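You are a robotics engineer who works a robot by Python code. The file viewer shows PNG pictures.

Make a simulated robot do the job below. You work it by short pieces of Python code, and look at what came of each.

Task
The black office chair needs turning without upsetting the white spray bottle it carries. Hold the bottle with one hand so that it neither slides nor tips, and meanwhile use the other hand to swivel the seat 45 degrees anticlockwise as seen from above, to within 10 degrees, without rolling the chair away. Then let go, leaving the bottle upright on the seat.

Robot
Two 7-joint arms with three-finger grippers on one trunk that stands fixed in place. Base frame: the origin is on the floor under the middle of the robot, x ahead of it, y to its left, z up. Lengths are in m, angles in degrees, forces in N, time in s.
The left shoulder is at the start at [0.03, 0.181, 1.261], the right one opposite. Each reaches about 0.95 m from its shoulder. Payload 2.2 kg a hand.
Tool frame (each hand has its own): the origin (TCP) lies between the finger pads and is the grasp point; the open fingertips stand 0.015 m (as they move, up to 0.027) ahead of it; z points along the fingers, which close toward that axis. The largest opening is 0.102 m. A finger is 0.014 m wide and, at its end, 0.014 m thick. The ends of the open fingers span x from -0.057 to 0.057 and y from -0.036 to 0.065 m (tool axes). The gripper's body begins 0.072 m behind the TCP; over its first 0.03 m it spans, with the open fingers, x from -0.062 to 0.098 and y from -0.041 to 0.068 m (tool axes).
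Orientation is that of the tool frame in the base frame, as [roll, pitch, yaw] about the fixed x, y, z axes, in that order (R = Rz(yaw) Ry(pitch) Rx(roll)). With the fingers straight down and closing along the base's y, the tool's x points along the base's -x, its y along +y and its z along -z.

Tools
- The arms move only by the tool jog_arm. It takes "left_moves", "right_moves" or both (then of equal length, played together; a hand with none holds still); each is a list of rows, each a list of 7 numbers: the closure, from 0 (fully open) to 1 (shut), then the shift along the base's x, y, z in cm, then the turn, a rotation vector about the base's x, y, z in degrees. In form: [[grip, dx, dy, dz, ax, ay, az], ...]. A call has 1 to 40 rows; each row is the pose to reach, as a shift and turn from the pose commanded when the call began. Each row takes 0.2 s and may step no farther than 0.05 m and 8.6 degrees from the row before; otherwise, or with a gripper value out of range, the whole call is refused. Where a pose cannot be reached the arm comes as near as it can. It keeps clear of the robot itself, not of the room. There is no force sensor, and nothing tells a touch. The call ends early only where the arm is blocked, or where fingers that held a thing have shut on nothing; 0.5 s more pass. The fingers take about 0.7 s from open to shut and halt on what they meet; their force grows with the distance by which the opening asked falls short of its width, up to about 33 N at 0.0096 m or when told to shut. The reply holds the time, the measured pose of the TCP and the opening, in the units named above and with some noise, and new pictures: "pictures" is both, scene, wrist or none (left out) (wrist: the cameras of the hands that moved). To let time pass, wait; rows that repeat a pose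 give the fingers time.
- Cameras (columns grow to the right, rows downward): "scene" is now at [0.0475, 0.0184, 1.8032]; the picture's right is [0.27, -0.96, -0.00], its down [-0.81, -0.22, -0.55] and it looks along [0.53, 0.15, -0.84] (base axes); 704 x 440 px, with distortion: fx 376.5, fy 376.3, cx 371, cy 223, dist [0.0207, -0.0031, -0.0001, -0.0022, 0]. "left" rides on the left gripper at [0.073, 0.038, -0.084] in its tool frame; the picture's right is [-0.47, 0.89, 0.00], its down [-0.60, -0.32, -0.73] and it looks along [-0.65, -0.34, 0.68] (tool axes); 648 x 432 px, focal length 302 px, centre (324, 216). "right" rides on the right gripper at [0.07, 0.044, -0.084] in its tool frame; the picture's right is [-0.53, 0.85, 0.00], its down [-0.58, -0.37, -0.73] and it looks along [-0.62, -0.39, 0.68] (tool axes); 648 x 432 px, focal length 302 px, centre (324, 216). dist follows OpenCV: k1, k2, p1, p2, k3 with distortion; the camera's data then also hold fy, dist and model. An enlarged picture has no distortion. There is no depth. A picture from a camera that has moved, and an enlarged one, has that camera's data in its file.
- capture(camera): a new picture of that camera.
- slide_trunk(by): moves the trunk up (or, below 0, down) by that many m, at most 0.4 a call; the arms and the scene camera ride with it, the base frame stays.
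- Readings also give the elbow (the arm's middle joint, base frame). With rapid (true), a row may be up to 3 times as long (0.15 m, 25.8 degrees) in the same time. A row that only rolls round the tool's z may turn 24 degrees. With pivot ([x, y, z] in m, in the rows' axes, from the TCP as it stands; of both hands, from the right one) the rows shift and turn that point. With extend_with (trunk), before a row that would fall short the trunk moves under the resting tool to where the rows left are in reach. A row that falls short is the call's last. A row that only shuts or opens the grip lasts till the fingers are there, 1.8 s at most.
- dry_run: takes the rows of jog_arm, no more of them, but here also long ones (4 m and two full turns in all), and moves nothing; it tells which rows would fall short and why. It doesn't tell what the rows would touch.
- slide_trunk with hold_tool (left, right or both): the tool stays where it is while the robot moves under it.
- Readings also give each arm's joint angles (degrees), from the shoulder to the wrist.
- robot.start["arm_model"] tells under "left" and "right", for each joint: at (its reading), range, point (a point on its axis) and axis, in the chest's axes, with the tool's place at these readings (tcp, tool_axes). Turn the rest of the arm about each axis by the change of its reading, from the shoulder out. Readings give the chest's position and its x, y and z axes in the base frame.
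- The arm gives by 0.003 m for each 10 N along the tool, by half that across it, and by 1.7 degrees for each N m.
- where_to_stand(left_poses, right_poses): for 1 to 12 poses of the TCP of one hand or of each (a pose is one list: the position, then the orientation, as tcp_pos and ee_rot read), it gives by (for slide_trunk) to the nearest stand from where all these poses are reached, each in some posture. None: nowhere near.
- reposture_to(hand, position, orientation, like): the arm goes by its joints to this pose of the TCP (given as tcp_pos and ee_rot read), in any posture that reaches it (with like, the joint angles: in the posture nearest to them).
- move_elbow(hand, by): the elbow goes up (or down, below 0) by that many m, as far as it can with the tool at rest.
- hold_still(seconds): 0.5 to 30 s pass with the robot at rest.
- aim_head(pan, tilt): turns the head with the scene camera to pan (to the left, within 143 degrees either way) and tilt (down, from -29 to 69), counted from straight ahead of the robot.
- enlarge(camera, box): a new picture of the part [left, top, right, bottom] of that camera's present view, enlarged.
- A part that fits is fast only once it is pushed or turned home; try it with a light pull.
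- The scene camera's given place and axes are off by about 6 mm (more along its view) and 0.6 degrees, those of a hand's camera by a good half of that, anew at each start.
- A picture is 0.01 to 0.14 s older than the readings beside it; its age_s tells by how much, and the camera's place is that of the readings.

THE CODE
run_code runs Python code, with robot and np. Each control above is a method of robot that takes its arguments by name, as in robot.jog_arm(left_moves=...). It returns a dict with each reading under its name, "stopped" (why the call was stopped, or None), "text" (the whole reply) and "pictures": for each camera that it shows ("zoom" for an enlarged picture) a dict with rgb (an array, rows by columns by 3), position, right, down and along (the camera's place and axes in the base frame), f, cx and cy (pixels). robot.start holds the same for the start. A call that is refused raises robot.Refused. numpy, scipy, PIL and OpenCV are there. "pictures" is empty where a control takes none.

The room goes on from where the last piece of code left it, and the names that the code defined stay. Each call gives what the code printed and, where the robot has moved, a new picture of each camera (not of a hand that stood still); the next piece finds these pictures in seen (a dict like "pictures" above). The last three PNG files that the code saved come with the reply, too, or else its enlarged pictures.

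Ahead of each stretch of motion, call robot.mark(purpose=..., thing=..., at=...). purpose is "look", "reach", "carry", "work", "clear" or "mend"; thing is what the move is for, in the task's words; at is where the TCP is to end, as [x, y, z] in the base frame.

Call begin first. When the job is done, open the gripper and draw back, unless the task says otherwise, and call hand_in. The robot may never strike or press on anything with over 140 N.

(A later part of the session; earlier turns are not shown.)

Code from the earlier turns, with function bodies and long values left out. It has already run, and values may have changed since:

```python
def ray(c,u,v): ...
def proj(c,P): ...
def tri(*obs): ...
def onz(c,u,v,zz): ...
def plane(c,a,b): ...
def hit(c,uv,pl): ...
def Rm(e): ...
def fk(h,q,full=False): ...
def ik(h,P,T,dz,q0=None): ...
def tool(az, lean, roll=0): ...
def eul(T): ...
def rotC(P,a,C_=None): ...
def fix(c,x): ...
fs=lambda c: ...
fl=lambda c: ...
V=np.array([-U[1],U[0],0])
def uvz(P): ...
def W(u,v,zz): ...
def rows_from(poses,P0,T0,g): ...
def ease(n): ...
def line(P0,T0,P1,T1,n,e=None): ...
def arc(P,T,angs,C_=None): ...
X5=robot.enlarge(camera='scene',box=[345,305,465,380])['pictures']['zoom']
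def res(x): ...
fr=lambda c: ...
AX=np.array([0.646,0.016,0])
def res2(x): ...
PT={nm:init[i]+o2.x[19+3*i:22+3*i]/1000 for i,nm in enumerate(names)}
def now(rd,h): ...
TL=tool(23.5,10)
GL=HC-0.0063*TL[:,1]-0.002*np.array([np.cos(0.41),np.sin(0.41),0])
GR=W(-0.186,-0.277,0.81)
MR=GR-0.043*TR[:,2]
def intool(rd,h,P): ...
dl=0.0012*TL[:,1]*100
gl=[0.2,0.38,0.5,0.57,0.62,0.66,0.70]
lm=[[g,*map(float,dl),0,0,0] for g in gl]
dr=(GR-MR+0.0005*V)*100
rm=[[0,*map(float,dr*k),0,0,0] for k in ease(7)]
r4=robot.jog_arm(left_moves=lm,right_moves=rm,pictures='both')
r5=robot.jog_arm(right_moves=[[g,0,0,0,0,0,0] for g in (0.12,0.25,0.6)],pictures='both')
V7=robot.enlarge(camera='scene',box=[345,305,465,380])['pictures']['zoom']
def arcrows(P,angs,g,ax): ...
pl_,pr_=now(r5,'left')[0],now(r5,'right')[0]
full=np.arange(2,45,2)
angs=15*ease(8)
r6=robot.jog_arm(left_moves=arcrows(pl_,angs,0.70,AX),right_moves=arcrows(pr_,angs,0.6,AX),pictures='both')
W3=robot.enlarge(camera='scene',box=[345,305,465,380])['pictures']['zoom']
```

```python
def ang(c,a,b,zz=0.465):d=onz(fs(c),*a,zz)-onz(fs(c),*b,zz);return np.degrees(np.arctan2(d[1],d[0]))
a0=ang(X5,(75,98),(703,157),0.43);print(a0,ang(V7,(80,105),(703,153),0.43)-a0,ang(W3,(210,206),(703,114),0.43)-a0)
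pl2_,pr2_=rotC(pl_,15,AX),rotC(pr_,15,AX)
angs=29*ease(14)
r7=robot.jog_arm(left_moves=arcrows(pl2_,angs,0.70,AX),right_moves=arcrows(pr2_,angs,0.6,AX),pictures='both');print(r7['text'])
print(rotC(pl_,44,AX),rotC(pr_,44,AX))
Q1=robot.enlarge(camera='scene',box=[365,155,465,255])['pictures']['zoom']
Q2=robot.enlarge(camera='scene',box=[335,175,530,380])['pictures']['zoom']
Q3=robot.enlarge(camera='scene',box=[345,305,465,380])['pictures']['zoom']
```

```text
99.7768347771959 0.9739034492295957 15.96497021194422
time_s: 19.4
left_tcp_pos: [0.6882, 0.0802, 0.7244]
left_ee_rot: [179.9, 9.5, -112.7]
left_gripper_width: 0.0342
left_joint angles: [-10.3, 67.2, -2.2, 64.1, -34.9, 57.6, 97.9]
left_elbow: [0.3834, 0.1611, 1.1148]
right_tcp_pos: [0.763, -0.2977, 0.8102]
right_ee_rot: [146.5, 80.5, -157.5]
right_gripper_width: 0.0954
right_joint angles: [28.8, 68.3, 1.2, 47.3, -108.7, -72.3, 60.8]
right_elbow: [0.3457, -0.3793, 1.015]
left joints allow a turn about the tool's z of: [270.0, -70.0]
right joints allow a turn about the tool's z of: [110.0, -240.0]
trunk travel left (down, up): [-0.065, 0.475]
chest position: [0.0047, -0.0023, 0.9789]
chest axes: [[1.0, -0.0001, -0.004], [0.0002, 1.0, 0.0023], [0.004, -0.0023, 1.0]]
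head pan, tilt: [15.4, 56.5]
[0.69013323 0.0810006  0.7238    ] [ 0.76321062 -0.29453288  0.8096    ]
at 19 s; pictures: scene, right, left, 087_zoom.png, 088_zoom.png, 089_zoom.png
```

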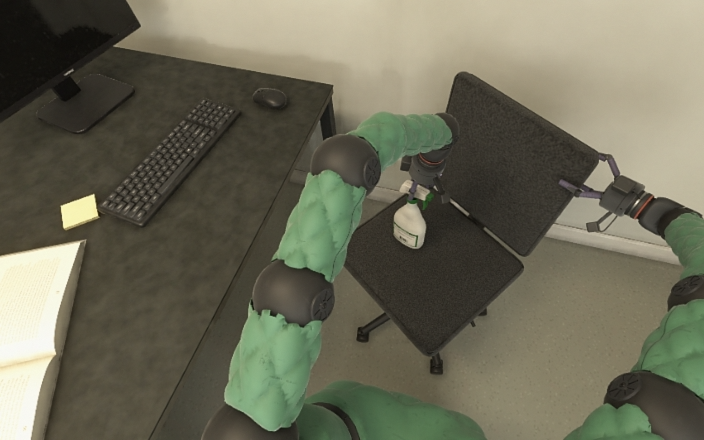

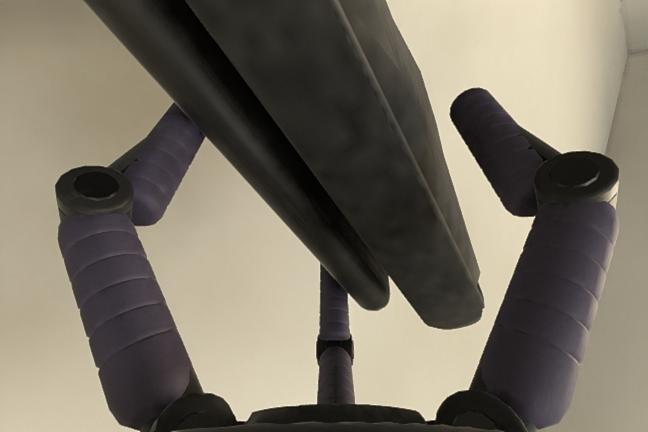

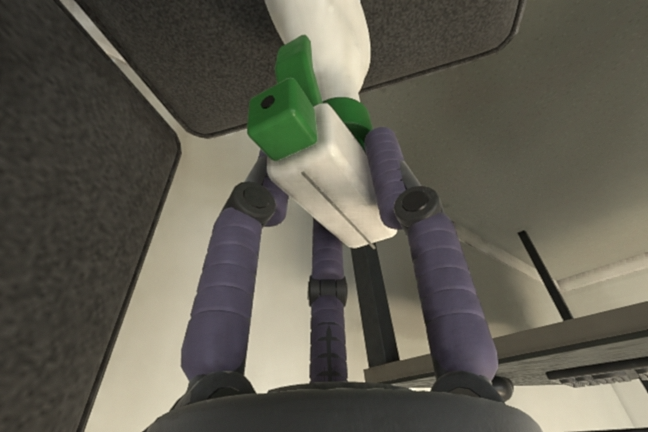

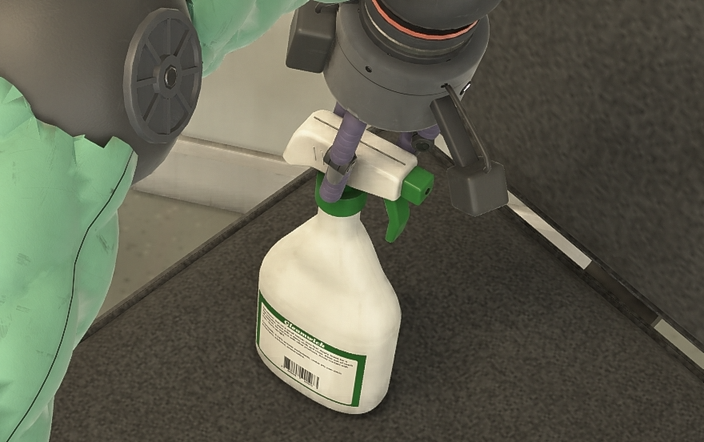

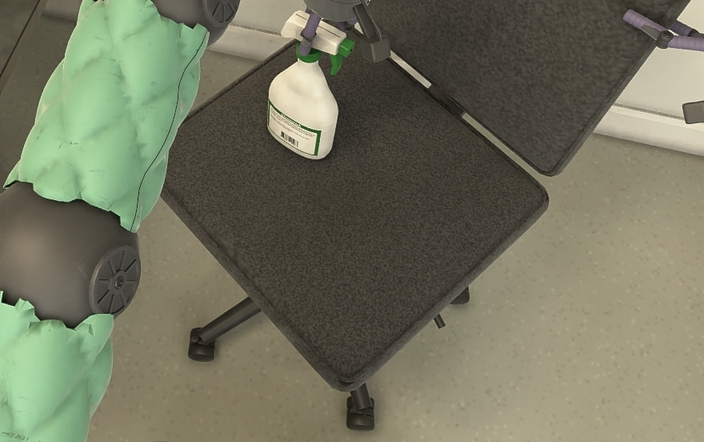

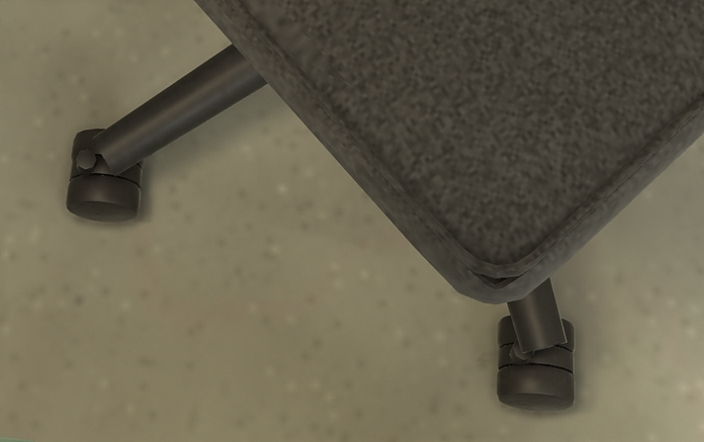

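```python
turn=ang(Q2,(362,386),(546,208),0.43)-a0;print('turn',turn)
assert abs(turn-45)<3
p,T=now(r7,'right');off=-0.0015*T[:,1]
back=[0,0.0,0.004,0.014,0.03,0.052,0.08,0.11,0.135,0.15]
robot.mark(purpose='clear',thing='backrest of the black office chair',at=[float(x) for x in p-0.15*T[:,2]])
rm=[[0,0,0,0,0,0,0]]+[[0,*map(float,(off-b*T[:,2])*100),0,0,0] for b in [0.001,0.005,0.015,0.03,0.052,0.08,0.11,0.135,0.15]]
print(robot.dry_run(right_moves=rm)['text'])
r8=robot.jog_arm(right_moves=rm,pictures='both');print(r8['text'])
Q4=robot.enlarge(camera='scene',box=[365,155,465,255])['pictures']['zoom']
Q5=robot.enlarge(camera='scene',box=[335,175,530,380])['pictures']['zoom']
```

```text
turn 46.44748431456382
every row is in reach
time_s: 22.3
left_tcp_pos: [0.6883, 0.0805, 0.7244]
left_ee_rot: [-180.0, 9.4, -112.6]
left_gripper_width: 0.0342
left_joint angles: [-10.3, 67.2, -2.2, 64.0, -34.9, 57.6, 97.8]
left_elbow: [0.3864, 0.1604, 1.1145]
right_tcp_pos: [0.6824, -0.419, 0.829]
right_ee_rot: [145.5, 80.4, -159.1]
right_gripper_width: 0.0999
right_joint angles: [40.0, 61.6, 1.0, 51.0, -113.0, -82.5, 60.3]
right_elbow: [0.2978, -0.4408, 1.0373]
right joints allow a turn about the tool's z of: [110.0, -240.0]
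trunk travel left (down, up): [-0.065, 0.475]
chest position: [0.0044, -0.002, 0.9789]
chest axes: [[1.0, 0.0, -0.0038], [0.0, 1.0, 0.0019], [0.0038, -0.0019, 1.0]]
head pan, tilt: [15.4, 56.5]
at 22 s; pictures: scene, right, 093_zoom.png, 094_zoom.png
```

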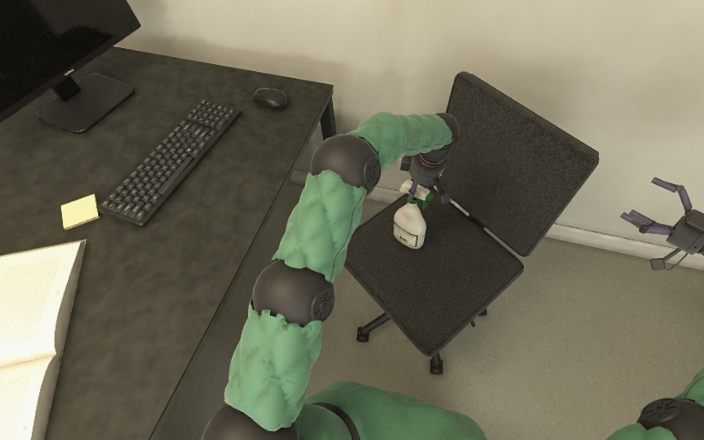

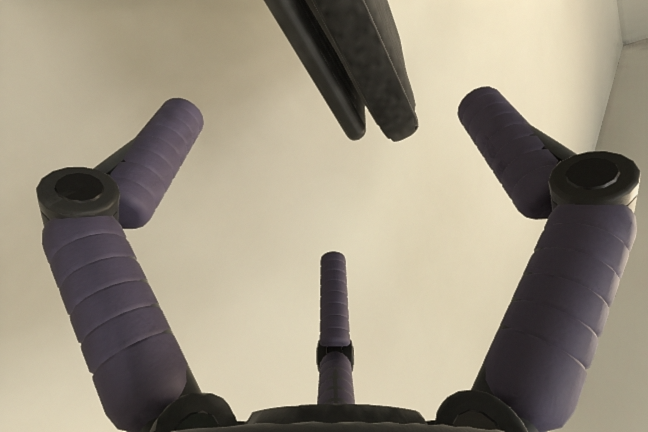

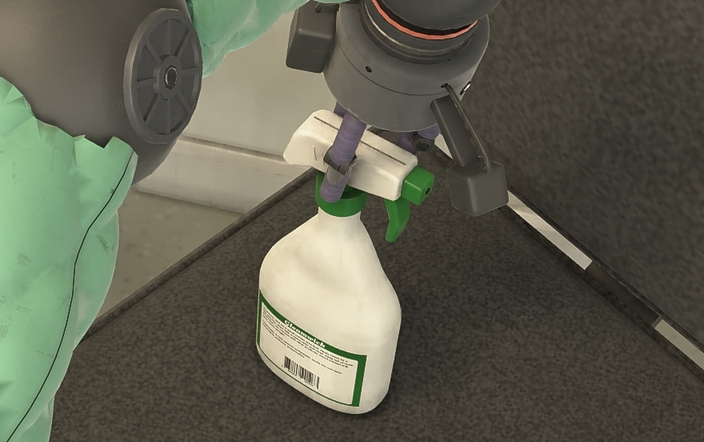

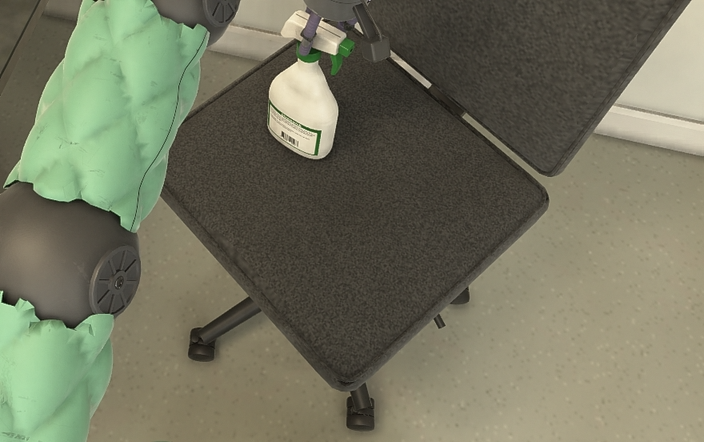

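```python
p,T=now(r8,'left')
up=[0.008,0.025,0.05,0.085,0.12,0.155,0.18,0.195]
ds=[-b*T[:,2]+np.array([-0.05,0.04,0])*max(0,(b-0.04)/0.155)**1.5 for b in up]
robot.mark(purpose='clear',thing='white spray bottle',at=[float(x) for x in p+ds[-1]])
lm=[[0.58,0,0,0,0,0,0],[0.2,0,0,0,0,0,0]]+[[0,*map(float,d*100),0,0,0] for d in ds]
print(robot.dry_run(left_moves=lm)['text'])
r9=robot.jog_arm(left_moves=lm,pictures='both');print(r9['text'])
Q6=robot.enlarge(camera='scene',box=[365,155,465,255])['pictures']['zoom']
Q7=robot.enlarge(camera='scene',box=[335,175,530,380])['pictures']['zoom']
for nm in('gn','gf','hole'):print(nm,proj(fs(Q6),rotC(PT[nm],45,AX)).round(0))
```

```text
every row is in reach
time_s: 25.9
left_tcp_pos: [0.6281, 0.0908, 0.9161]
left_ee_rot: [-179.8, 9.7, -112.5]
left_gripper_width: 0.0999
left_joint angles: [-16.6, 44.5, -3.0, 77.9, -31.2, 68.4, 97.1]
left_elbow: [0.3056, 0.1869, 1.2424]
right_tcp_pos: [0.6827, -0.4188, 0.8288]
right_ee_rot: [145.4, 80.5, -159.2]
right_gripper_width: 0.0999
right_joint angles: [40.0, 61.7, 1.0, 50.9, -113.0, -82.5, 60.4]
right_elbow: [0.2954, -0.4397, 1.0364]
left joints allow a turn about the tool's z of: [260.0, -70.0]
trunk travel left (down, up): [-0.065, 0.475]
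chest position: [0.0032, -0.0019, 0.9793]
chest axes: [[1.0, 0.0, -0.0038], [0.0, 1.0, 0.0017], [0.0038, -0.0017, 1.0]]
head pan, tilt: [15.4, 56.5]
gn [404. 166.]
gf [312. 120.]
hole [428. 191.]
at 26 s; pictures: scene, left, 098_zoom.png, 099_zoom.png
```

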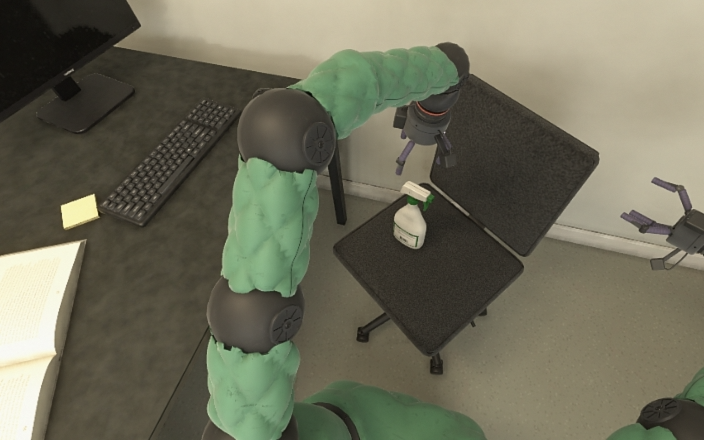

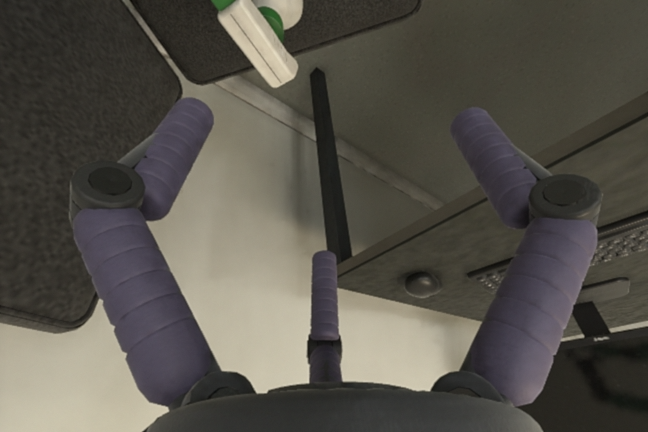

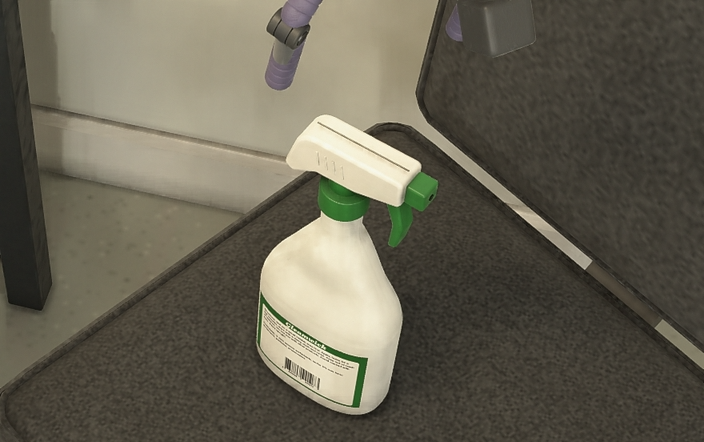

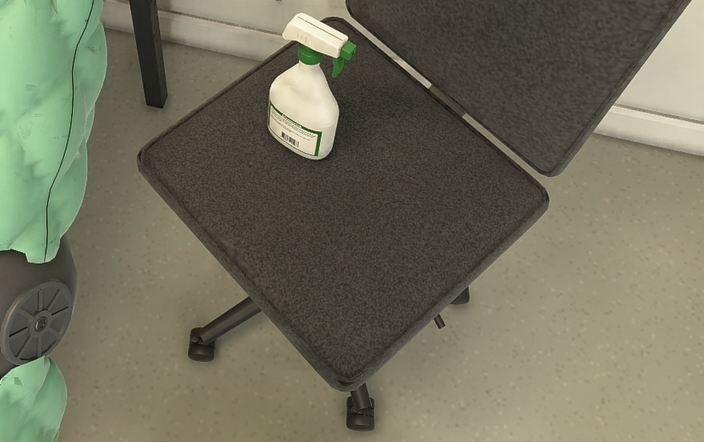

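Request:
hand_in()

```text
Handed in.
```

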